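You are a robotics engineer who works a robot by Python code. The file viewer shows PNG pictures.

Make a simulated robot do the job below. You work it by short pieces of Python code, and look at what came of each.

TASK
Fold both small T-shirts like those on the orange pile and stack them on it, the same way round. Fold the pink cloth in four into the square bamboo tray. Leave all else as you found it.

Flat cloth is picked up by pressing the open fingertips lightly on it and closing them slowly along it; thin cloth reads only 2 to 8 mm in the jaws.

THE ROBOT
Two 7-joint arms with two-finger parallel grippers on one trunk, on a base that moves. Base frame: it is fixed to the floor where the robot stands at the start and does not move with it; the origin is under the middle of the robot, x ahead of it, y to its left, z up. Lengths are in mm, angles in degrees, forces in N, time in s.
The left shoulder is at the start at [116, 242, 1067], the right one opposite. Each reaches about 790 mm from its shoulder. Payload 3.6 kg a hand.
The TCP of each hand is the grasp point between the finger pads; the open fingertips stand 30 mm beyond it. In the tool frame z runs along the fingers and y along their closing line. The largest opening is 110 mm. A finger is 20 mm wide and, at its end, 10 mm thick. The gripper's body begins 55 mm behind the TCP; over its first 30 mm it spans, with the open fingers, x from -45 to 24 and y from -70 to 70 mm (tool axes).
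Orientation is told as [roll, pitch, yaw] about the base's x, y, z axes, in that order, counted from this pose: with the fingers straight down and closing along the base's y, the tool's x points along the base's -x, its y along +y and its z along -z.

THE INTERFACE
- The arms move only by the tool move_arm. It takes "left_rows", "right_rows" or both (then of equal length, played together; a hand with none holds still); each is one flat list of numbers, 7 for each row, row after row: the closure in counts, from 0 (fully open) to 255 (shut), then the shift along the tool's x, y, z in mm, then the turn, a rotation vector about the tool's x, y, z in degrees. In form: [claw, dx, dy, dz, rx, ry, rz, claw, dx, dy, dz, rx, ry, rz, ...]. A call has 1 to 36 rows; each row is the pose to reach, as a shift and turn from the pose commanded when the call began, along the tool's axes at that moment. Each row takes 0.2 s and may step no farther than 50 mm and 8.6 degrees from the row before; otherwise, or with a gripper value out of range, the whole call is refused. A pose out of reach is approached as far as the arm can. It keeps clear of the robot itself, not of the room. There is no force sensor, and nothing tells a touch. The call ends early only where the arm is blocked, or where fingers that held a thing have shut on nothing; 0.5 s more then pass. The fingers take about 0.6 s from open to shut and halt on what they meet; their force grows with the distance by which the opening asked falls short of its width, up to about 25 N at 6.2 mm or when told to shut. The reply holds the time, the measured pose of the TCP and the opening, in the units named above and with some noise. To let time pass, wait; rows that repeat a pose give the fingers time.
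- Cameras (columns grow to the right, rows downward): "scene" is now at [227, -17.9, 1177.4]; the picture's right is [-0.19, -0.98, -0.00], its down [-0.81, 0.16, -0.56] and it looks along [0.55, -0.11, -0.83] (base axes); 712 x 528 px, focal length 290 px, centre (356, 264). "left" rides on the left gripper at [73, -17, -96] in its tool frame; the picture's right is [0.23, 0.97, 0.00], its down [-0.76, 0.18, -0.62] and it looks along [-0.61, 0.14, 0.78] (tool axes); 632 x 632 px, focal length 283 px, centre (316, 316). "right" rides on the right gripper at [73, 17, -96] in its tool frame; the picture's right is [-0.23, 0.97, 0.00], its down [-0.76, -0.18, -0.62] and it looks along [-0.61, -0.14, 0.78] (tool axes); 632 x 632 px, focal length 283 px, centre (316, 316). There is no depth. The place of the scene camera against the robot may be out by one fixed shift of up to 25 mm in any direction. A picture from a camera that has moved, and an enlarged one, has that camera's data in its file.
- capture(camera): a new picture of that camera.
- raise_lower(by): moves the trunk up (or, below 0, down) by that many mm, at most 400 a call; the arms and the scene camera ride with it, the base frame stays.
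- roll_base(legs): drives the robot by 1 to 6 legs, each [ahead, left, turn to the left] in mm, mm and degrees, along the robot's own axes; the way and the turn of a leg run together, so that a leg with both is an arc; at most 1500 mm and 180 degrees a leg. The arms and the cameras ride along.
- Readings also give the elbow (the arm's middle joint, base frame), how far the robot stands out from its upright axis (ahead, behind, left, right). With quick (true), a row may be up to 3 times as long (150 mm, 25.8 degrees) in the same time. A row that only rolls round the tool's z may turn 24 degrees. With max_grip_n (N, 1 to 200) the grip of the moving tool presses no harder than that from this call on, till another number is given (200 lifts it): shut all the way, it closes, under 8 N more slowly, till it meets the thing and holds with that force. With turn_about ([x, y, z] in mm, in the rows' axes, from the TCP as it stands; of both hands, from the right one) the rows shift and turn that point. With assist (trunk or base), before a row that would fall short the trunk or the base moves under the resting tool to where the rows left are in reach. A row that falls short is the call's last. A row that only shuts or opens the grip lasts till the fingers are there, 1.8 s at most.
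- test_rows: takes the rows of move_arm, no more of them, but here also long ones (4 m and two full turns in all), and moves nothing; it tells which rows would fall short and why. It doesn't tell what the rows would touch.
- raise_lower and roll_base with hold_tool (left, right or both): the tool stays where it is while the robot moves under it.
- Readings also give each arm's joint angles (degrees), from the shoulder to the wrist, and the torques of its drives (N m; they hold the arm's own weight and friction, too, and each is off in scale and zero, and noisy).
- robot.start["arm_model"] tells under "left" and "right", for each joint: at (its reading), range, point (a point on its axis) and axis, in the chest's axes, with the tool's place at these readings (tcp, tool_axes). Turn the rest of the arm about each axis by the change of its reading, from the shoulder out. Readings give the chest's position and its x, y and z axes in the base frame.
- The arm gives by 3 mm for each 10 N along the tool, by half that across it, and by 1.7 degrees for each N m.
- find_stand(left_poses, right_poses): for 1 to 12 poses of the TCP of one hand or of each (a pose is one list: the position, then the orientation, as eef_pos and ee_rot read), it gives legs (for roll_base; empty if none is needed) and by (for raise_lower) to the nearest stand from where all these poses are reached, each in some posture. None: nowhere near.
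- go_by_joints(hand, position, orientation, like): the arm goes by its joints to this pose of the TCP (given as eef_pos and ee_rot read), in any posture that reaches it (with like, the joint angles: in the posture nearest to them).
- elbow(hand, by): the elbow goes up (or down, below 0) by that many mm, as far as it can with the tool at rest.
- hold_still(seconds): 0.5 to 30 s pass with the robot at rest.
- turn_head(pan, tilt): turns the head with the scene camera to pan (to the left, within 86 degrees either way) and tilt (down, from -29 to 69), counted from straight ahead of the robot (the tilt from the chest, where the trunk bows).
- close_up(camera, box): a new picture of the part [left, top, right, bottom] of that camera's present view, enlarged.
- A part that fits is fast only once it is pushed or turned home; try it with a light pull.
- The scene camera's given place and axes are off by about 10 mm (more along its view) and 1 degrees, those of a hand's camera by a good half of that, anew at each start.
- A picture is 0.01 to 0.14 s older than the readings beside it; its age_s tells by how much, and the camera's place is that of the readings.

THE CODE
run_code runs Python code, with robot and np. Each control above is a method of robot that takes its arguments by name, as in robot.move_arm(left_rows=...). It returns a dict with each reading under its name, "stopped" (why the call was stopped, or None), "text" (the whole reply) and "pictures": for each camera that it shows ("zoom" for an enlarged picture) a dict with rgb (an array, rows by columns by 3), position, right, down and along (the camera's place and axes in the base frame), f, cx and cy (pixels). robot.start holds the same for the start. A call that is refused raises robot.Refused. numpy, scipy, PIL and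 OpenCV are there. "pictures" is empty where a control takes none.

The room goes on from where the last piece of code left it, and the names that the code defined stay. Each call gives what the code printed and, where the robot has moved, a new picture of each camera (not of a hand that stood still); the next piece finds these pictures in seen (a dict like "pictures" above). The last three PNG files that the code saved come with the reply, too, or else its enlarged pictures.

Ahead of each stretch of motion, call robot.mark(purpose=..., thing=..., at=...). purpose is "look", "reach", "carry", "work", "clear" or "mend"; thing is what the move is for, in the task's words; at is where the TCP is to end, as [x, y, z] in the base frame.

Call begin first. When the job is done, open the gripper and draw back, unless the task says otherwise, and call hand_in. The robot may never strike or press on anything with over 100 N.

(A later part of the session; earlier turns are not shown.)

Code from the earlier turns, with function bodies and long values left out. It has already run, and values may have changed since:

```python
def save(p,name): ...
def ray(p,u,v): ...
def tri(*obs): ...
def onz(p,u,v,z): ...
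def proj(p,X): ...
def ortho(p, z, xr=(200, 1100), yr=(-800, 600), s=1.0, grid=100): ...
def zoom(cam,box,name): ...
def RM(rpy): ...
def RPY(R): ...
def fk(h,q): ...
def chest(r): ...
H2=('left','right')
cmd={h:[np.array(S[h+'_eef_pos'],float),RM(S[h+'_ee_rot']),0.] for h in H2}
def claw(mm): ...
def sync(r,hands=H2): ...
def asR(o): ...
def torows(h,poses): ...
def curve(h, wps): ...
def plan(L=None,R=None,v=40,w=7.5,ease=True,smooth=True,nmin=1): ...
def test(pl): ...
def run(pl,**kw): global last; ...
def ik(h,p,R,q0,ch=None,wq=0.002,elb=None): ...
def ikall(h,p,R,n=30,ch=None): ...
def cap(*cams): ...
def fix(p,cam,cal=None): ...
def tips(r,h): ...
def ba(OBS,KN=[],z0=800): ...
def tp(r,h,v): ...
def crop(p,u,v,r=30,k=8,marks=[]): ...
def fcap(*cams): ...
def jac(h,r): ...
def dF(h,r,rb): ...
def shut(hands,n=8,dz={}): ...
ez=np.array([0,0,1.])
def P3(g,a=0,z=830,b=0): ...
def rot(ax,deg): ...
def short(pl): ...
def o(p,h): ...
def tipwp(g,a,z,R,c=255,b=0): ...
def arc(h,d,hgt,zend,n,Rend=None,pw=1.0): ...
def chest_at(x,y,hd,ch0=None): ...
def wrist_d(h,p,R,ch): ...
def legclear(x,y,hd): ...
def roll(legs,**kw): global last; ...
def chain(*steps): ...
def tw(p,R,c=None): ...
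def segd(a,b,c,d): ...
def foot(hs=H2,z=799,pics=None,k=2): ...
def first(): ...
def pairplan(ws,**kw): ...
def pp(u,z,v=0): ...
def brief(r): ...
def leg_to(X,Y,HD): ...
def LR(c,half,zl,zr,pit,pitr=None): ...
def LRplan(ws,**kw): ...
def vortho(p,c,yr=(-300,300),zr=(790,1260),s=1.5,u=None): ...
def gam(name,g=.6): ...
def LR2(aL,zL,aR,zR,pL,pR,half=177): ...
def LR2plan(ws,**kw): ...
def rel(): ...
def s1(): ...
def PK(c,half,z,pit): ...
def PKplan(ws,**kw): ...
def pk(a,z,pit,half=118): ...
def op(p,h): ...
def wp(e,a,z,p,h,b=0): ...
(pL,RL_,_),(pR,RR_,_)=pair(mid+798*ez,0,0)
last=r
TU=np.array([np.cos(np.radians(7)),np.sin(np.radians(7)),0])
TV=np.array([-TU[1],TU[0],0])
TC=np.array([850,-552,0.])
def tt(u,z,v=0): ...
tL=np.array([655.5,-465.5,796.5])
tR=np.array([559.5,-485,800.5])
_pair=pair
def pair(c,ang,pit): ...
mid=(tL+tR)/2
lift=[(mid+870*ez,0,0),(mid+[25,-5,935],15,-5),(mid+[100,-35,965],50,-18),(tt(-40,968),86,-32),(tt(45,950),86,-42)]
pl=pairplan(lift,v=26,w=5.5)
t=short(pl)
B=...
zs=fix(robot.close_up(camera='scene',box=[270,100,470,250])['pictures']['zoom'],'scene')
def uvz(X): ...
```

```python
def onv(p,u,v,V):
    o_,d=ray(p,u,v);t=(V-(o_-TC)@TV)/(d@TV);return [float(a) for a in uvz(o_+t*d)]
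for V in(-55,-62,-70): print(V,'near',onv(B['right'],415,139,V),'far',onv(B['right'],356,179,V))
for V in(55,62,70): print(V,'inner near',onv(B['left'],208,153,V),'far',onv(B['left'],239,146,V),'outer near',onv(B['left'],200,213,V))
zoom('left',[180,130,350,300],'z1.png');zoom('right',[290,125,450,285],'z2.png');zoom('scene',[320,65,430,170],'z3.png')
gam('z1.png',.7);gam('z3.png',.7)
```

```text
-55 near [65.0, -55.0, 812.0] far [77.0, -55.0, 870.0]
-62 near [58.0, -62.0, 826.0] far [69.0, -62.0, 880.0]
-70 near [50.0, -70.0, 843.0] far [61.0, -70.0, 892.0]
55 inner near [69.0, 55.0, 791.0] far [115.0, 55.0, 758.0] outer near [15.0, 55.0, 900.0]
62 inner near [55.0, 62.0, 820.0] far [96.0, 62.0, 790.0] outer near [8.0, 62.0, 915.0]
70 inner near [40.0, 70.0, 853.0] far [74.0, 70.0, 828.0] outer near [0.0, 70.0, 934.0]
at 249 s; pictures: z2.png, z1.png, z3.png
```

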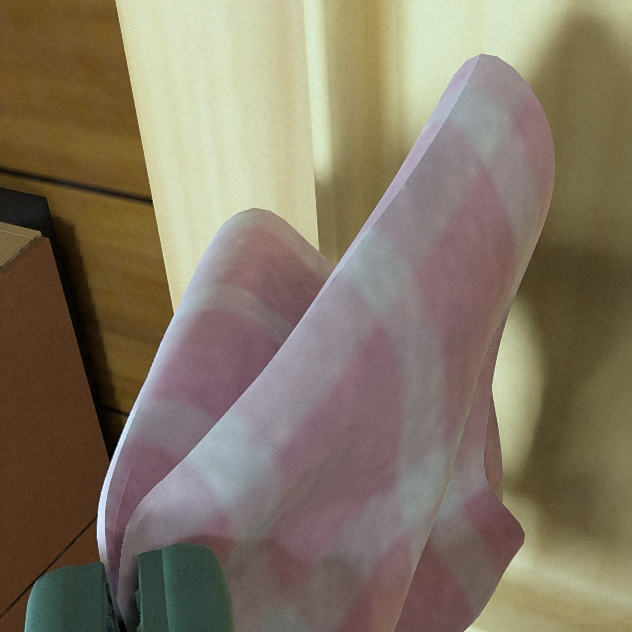

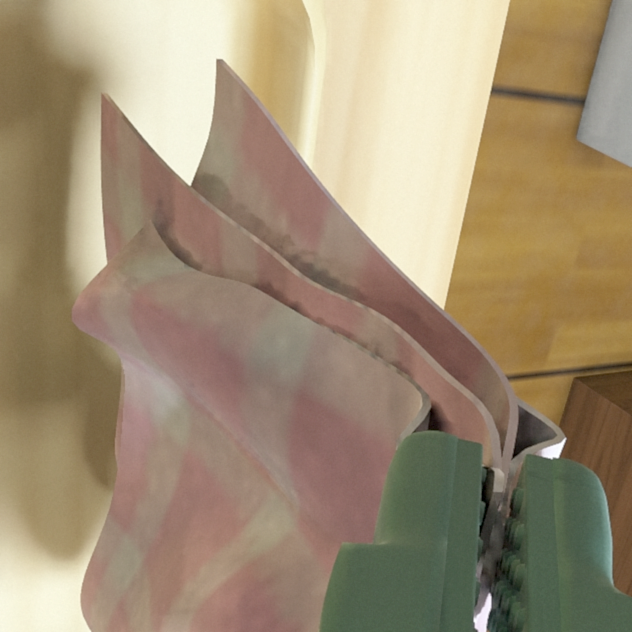

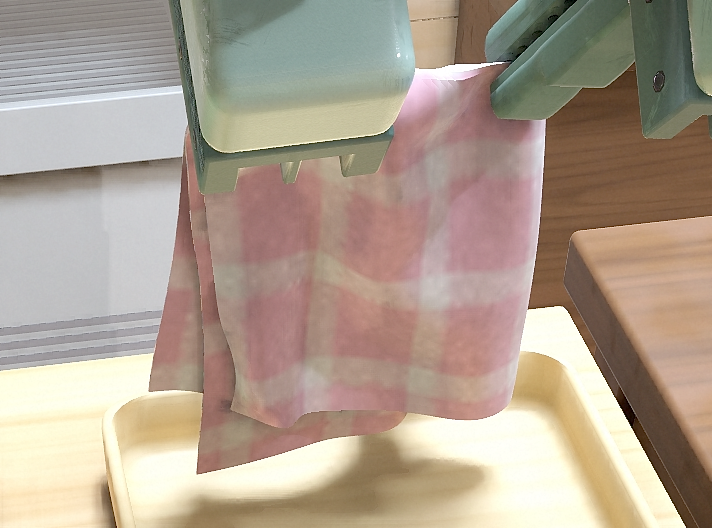

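```python
lay=[(tt(48,924,-3),86,-42),(tt(38,907,-3),86,-40),(tt(12,880,-3),86,-36),(tt(-20,846,-3),86,-31),(tt(-40,824,-3),86,-28),(tt(-48,815,-3),86,-27)]
pl=pairplan(lay,v=15,w=5);t=short(pl);print(t)
if 'every row' in t:
    r=run(pl);B=fcap()
```

```text
every row is in reach
t=252.2 | left [782.6, -514.4, 842.5] [27.1, 0.0, -83.1] open 3.8 err [-0.6 -0.5  0.8]| right [795.8, -617.4, 841.6] [-27.7, -12.3, 103.7] open 3.0 err [-0.7  0.9  0.7] 
   elbows [616.2, -251.9, 1065.0] [541.1, -898.0, 959.1]
at 252 s; pictures: scene, right, left
```

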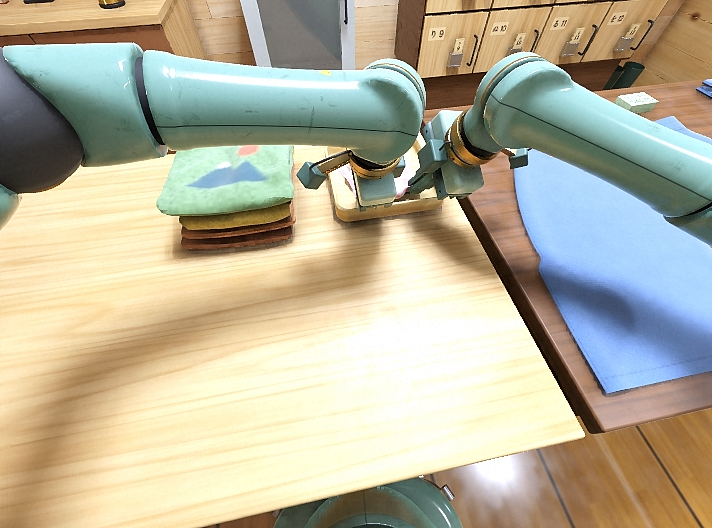

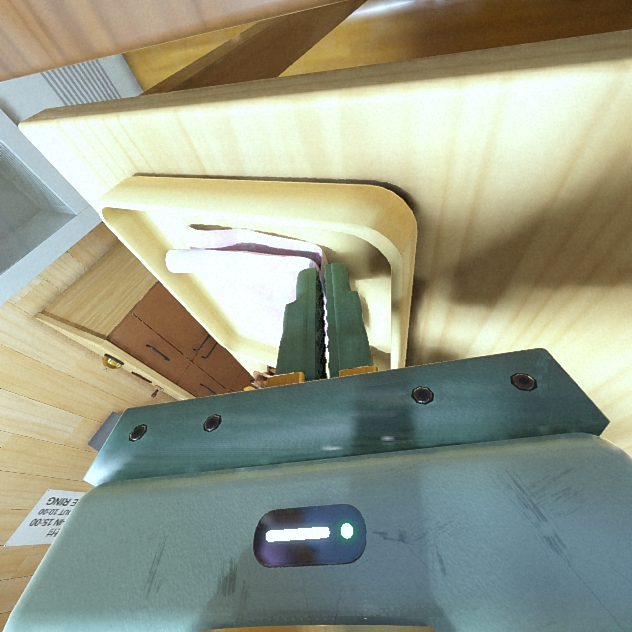

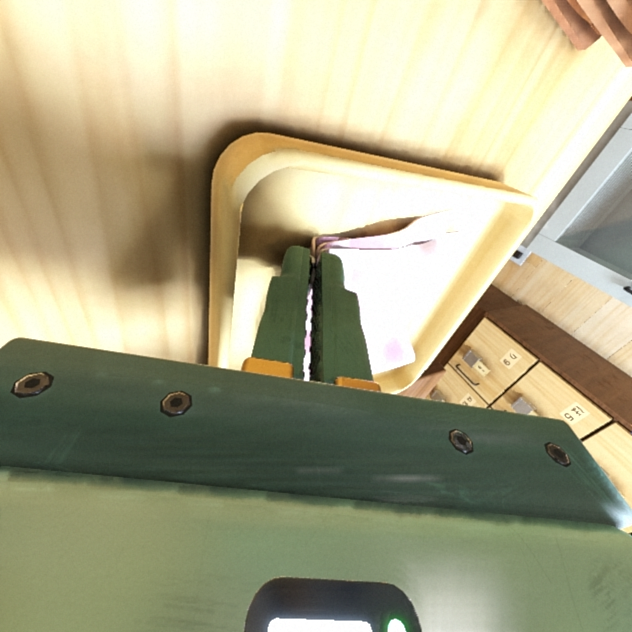

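```python
pl={}
for h in H2:
    p,R,c=cmd[h];t0=p+30*R[:,2]
    pl[h]=[tw(t0+1*ez,R,claw(14)),tw(t0+3*ez-1*TU,R,claw(26)),tw(t0+9*ez-6*TU,R,claw(28)),tw(t0+22*ez-14*TU,R,claw(28)),tw(t0+45*ez-24*TU,R,claw(30))]
al,parts=chain(first,lambda:plan(L=[tw([755,-470,945],o(-20,'L'),claw(60))],R=[tw([765,-665,945],o(-20,'R'),claw(60))],ease=False,v=32))
t=short(al);print(t)
robot.mark(purpose='clear',thing='pink cloth',at=al['left'][-1][0].round().tolist())
if 'every row' in t:
    r=run(al);B=fcap();zs=fix(zoom('scene',[315,125,460,230],'z1.png'),'scene');gam('z1.png',1.6)
    im=np.hstack([ortho(p,806,xr=(740,970),yr=(-670,-440),s=2,grid=50) for p in(zs,B['left'],B['right'])]);save(im,'o.png');gam('o.png',1.6)
```

```text
every row is in reach
t=254.6 | left [743.6, -471.4, 974.0] [20.1, -0.1, -83.1] open 59.7 err [-1.2 -0.2  0.8]| right [754.4, -665.4, 974.0] [-20.0, -0.1, 96.9] open 60.0 err [-0.4  0.8  0.8] 
   elbows [600.9, -200.1, 1153.0] [551.8, -913.9, 1069.8]
at 255 s; pictures: scene, right, left, z1.png, o.png
```

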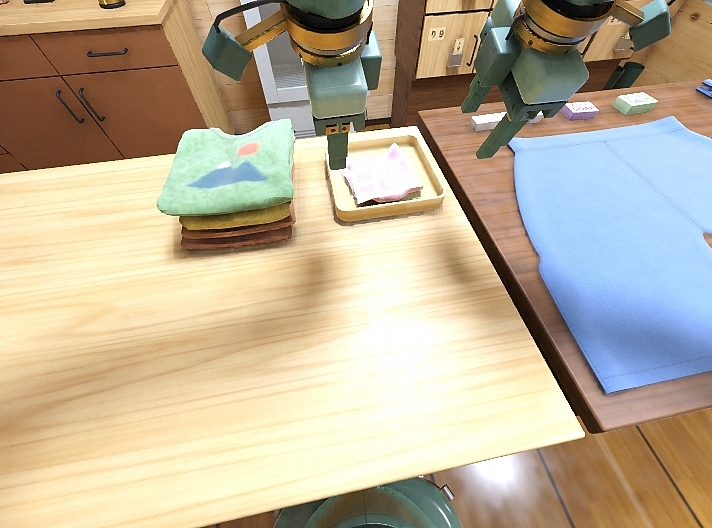

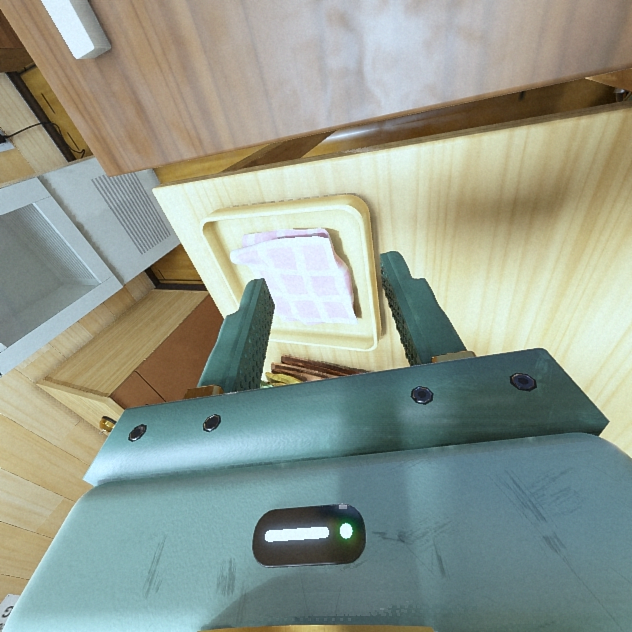

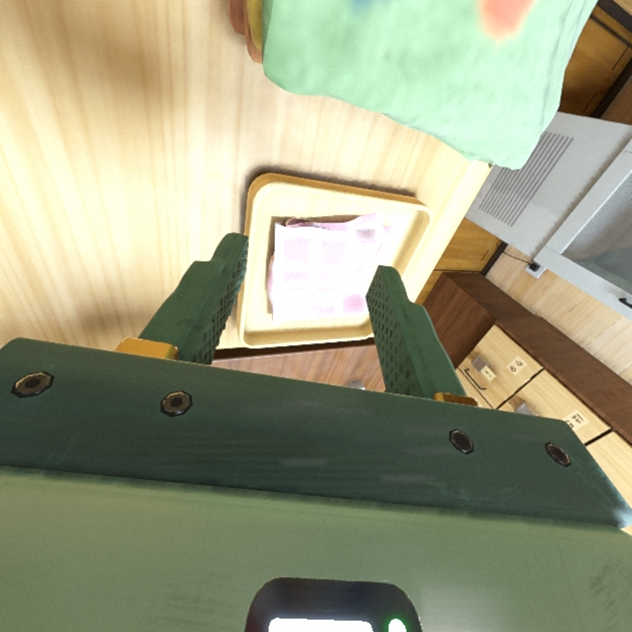

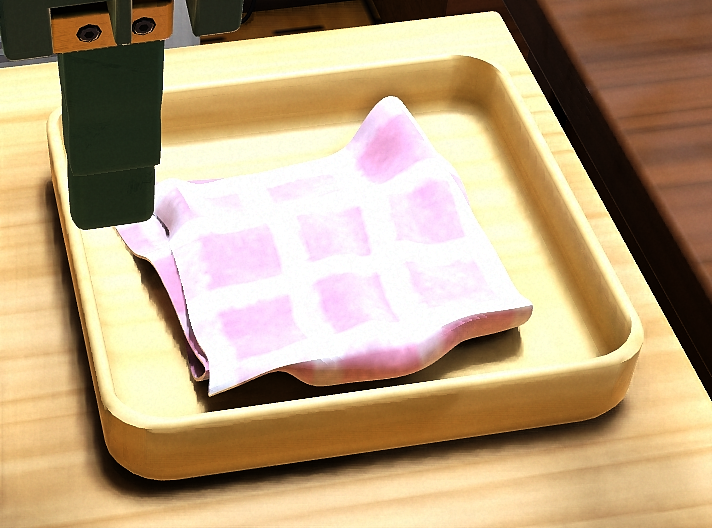

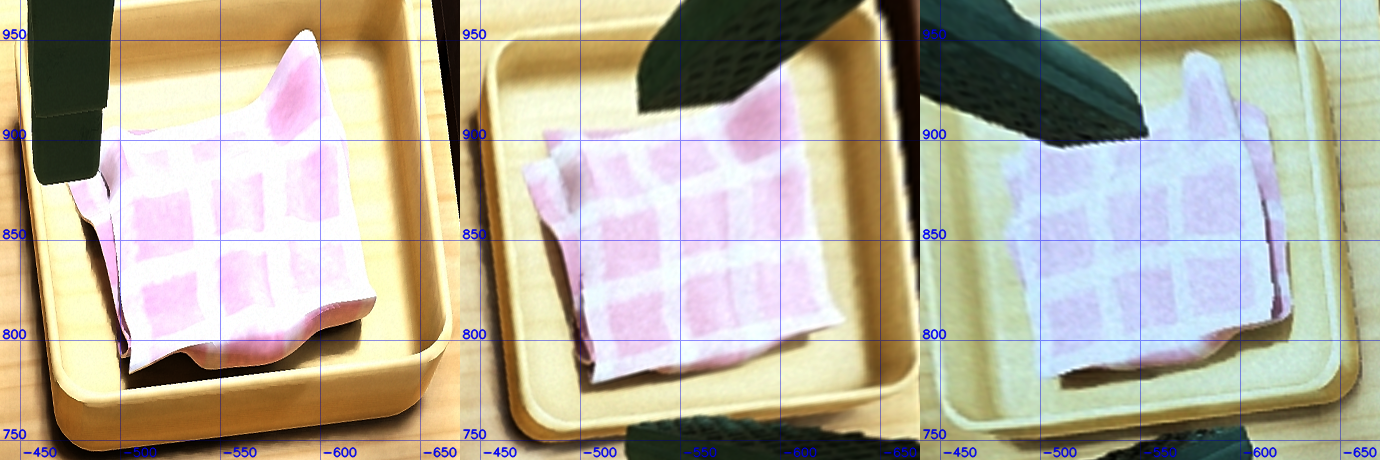

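```python
zl=fix(zoom('left',[255,195,405,345],'z1.png'),'left');gam('z1.png',2.2);zr=fix(zoom('right',[215,200,375,360],'z2.png'),'right');gam('z2.png',2.2)
print(tri((zs,390,97),(B['right'],231,257)),tri((zs,531,310),(B['right'],328,232)),tri((zs,209,394),(B['left'],275,222),(B['right'],355,322)))
```

```text
(array([ 930.8, -588.9,  820.3]), [1.3, 1.3]) (array([ 808.3, -624.6,  813.8]), [1.5, 1.5]) (array([ 780.3, -504.7,  808.8]), [0.6, 3.0, 2.4])
at 255 s; pictures: z1.png, z2.png
```

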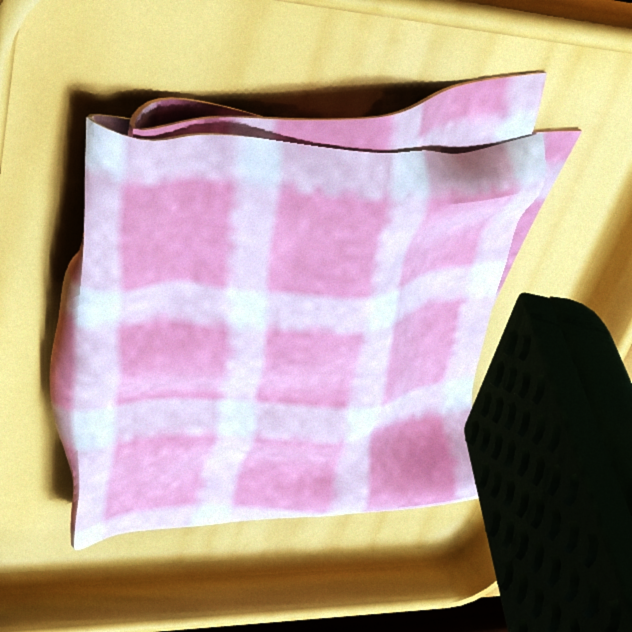

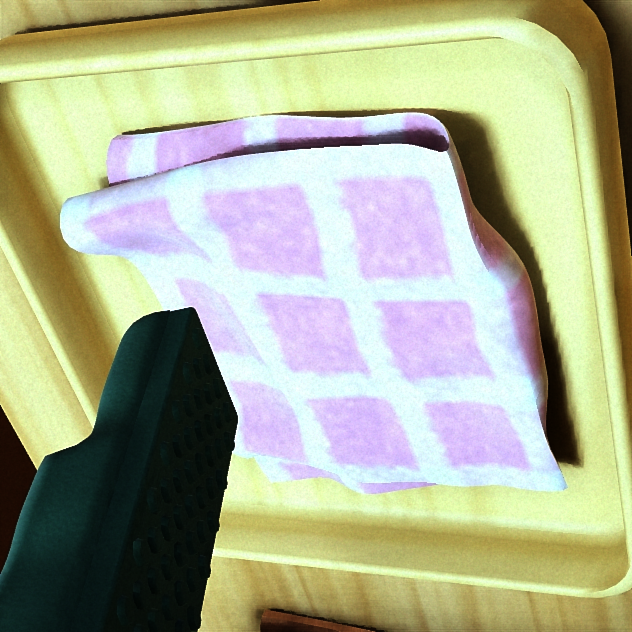

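```python
robot.mark(purpose='clear',thing='pink cloth',at=[600,-260,1040])
pl=plan(L=[([690,-400,1030],o(-10,'L'),claw(90)),([610,-230,1060],o(0,'L'),0)],R=[([700,-700,1020],o(-10,'R'),claw(90)),([620,-740,1050],o(0,'R'),0)],v=35)
t=short(pl);print(t)
if 'every row' in t:
    r=run(pl);B=fcap()
    zs2=fix(zoom('scene',[140,100,330,265],'z1.png'),'scene');zoom('scene',[315,115,460,230],'z2.png');gam('z2.png',1.5)
    save(ortho(zs2,888,xr=(680,980),yr=(-460,-160),s=2,grid=50),'o.png')
    print('sun now',onz(B['scene'],249,149,892.6).round(),'was (832,-337)')
```

```text
every row is in reach
t=257.0 | left [610.0, -229.5, 1059.5] [-0.1, -0.4, -83.2] open 108.7 err [-0.   0.5 -0.5]| right [619.7, -739.8, 1050.4] [0.1, -0.2, 96.9] open 108.3 err [-0.3  0.2  0.4] 
   elbows [458.1, 7.1, 1177.0] [471.0, -972.9, 1154.1]
sun now [ 828. -338.  893.] was (832,-337)
at 257 s; pictures: scene, right, left, z1.png, z2.png, o.png
```

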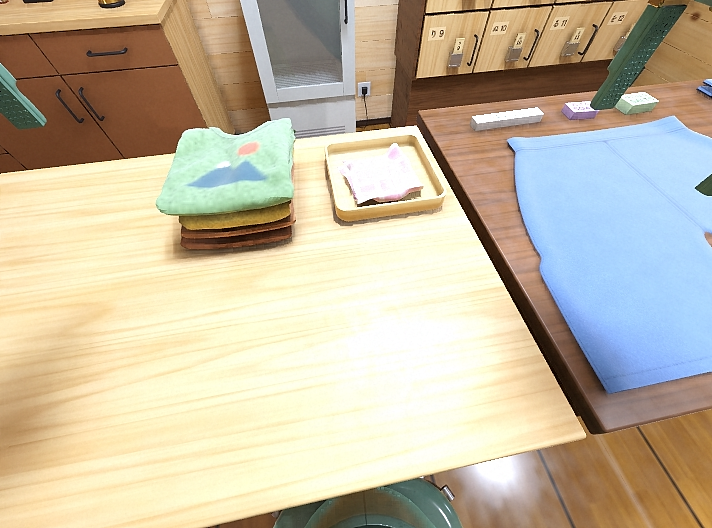

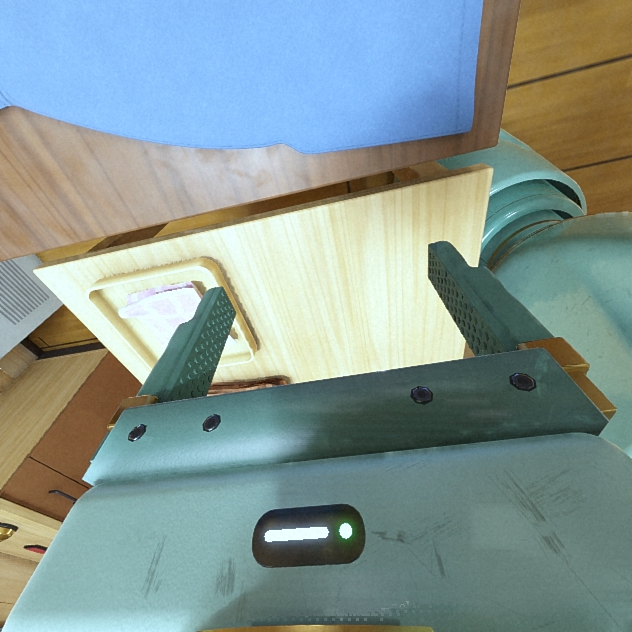

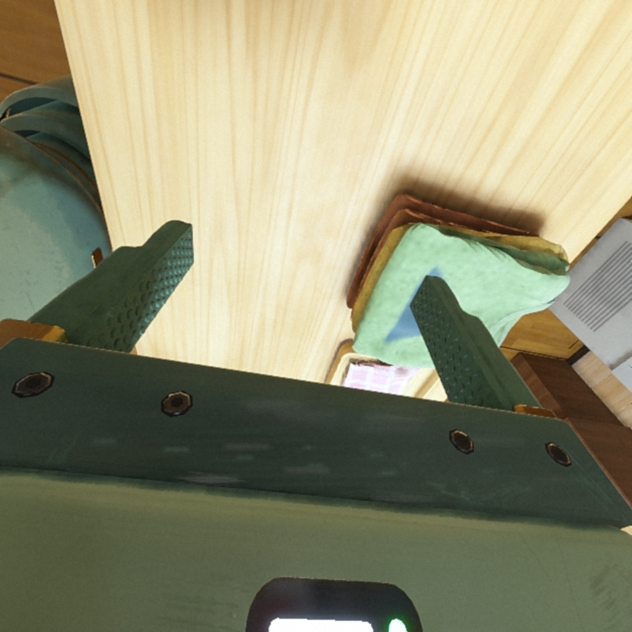

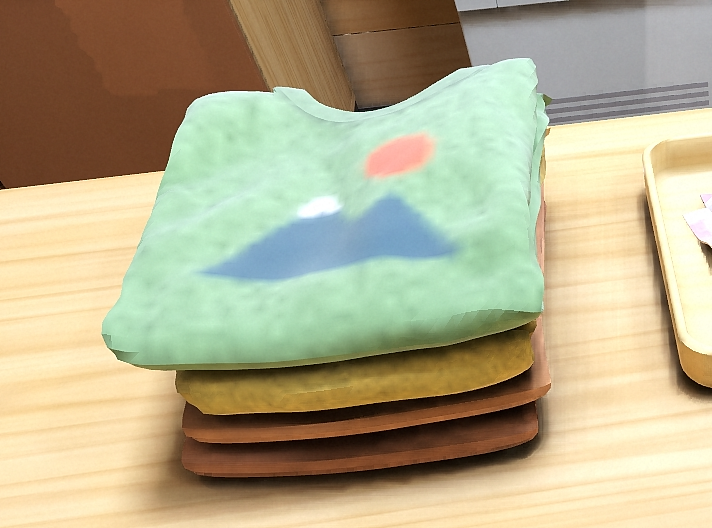

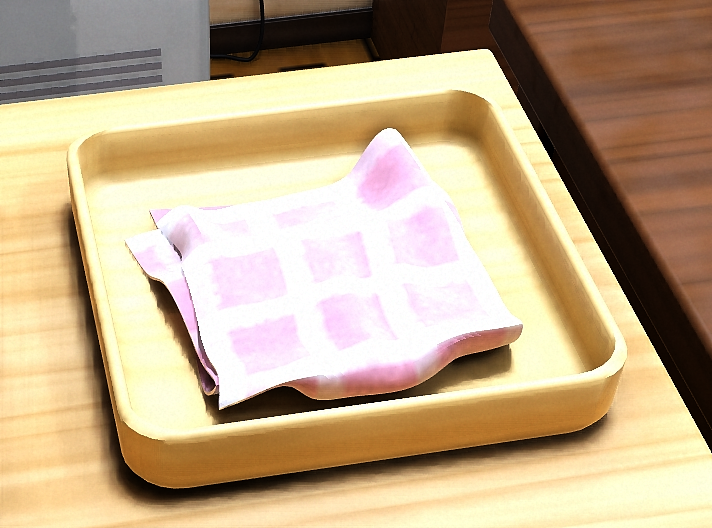

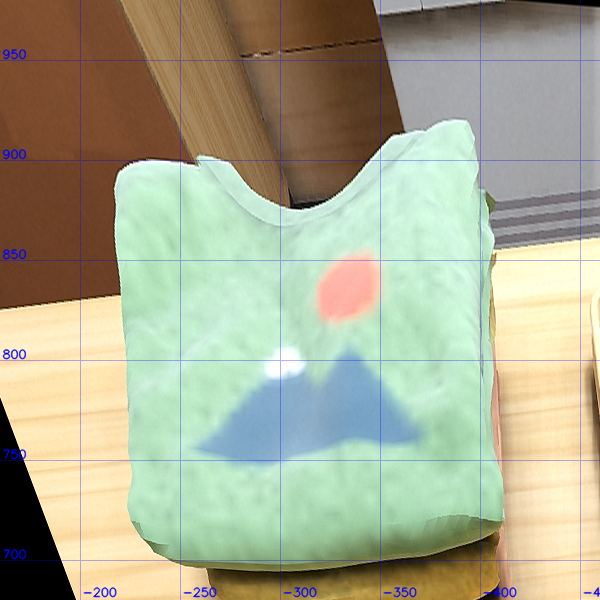

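Request:
hand_in()

```text
Handed in.
```

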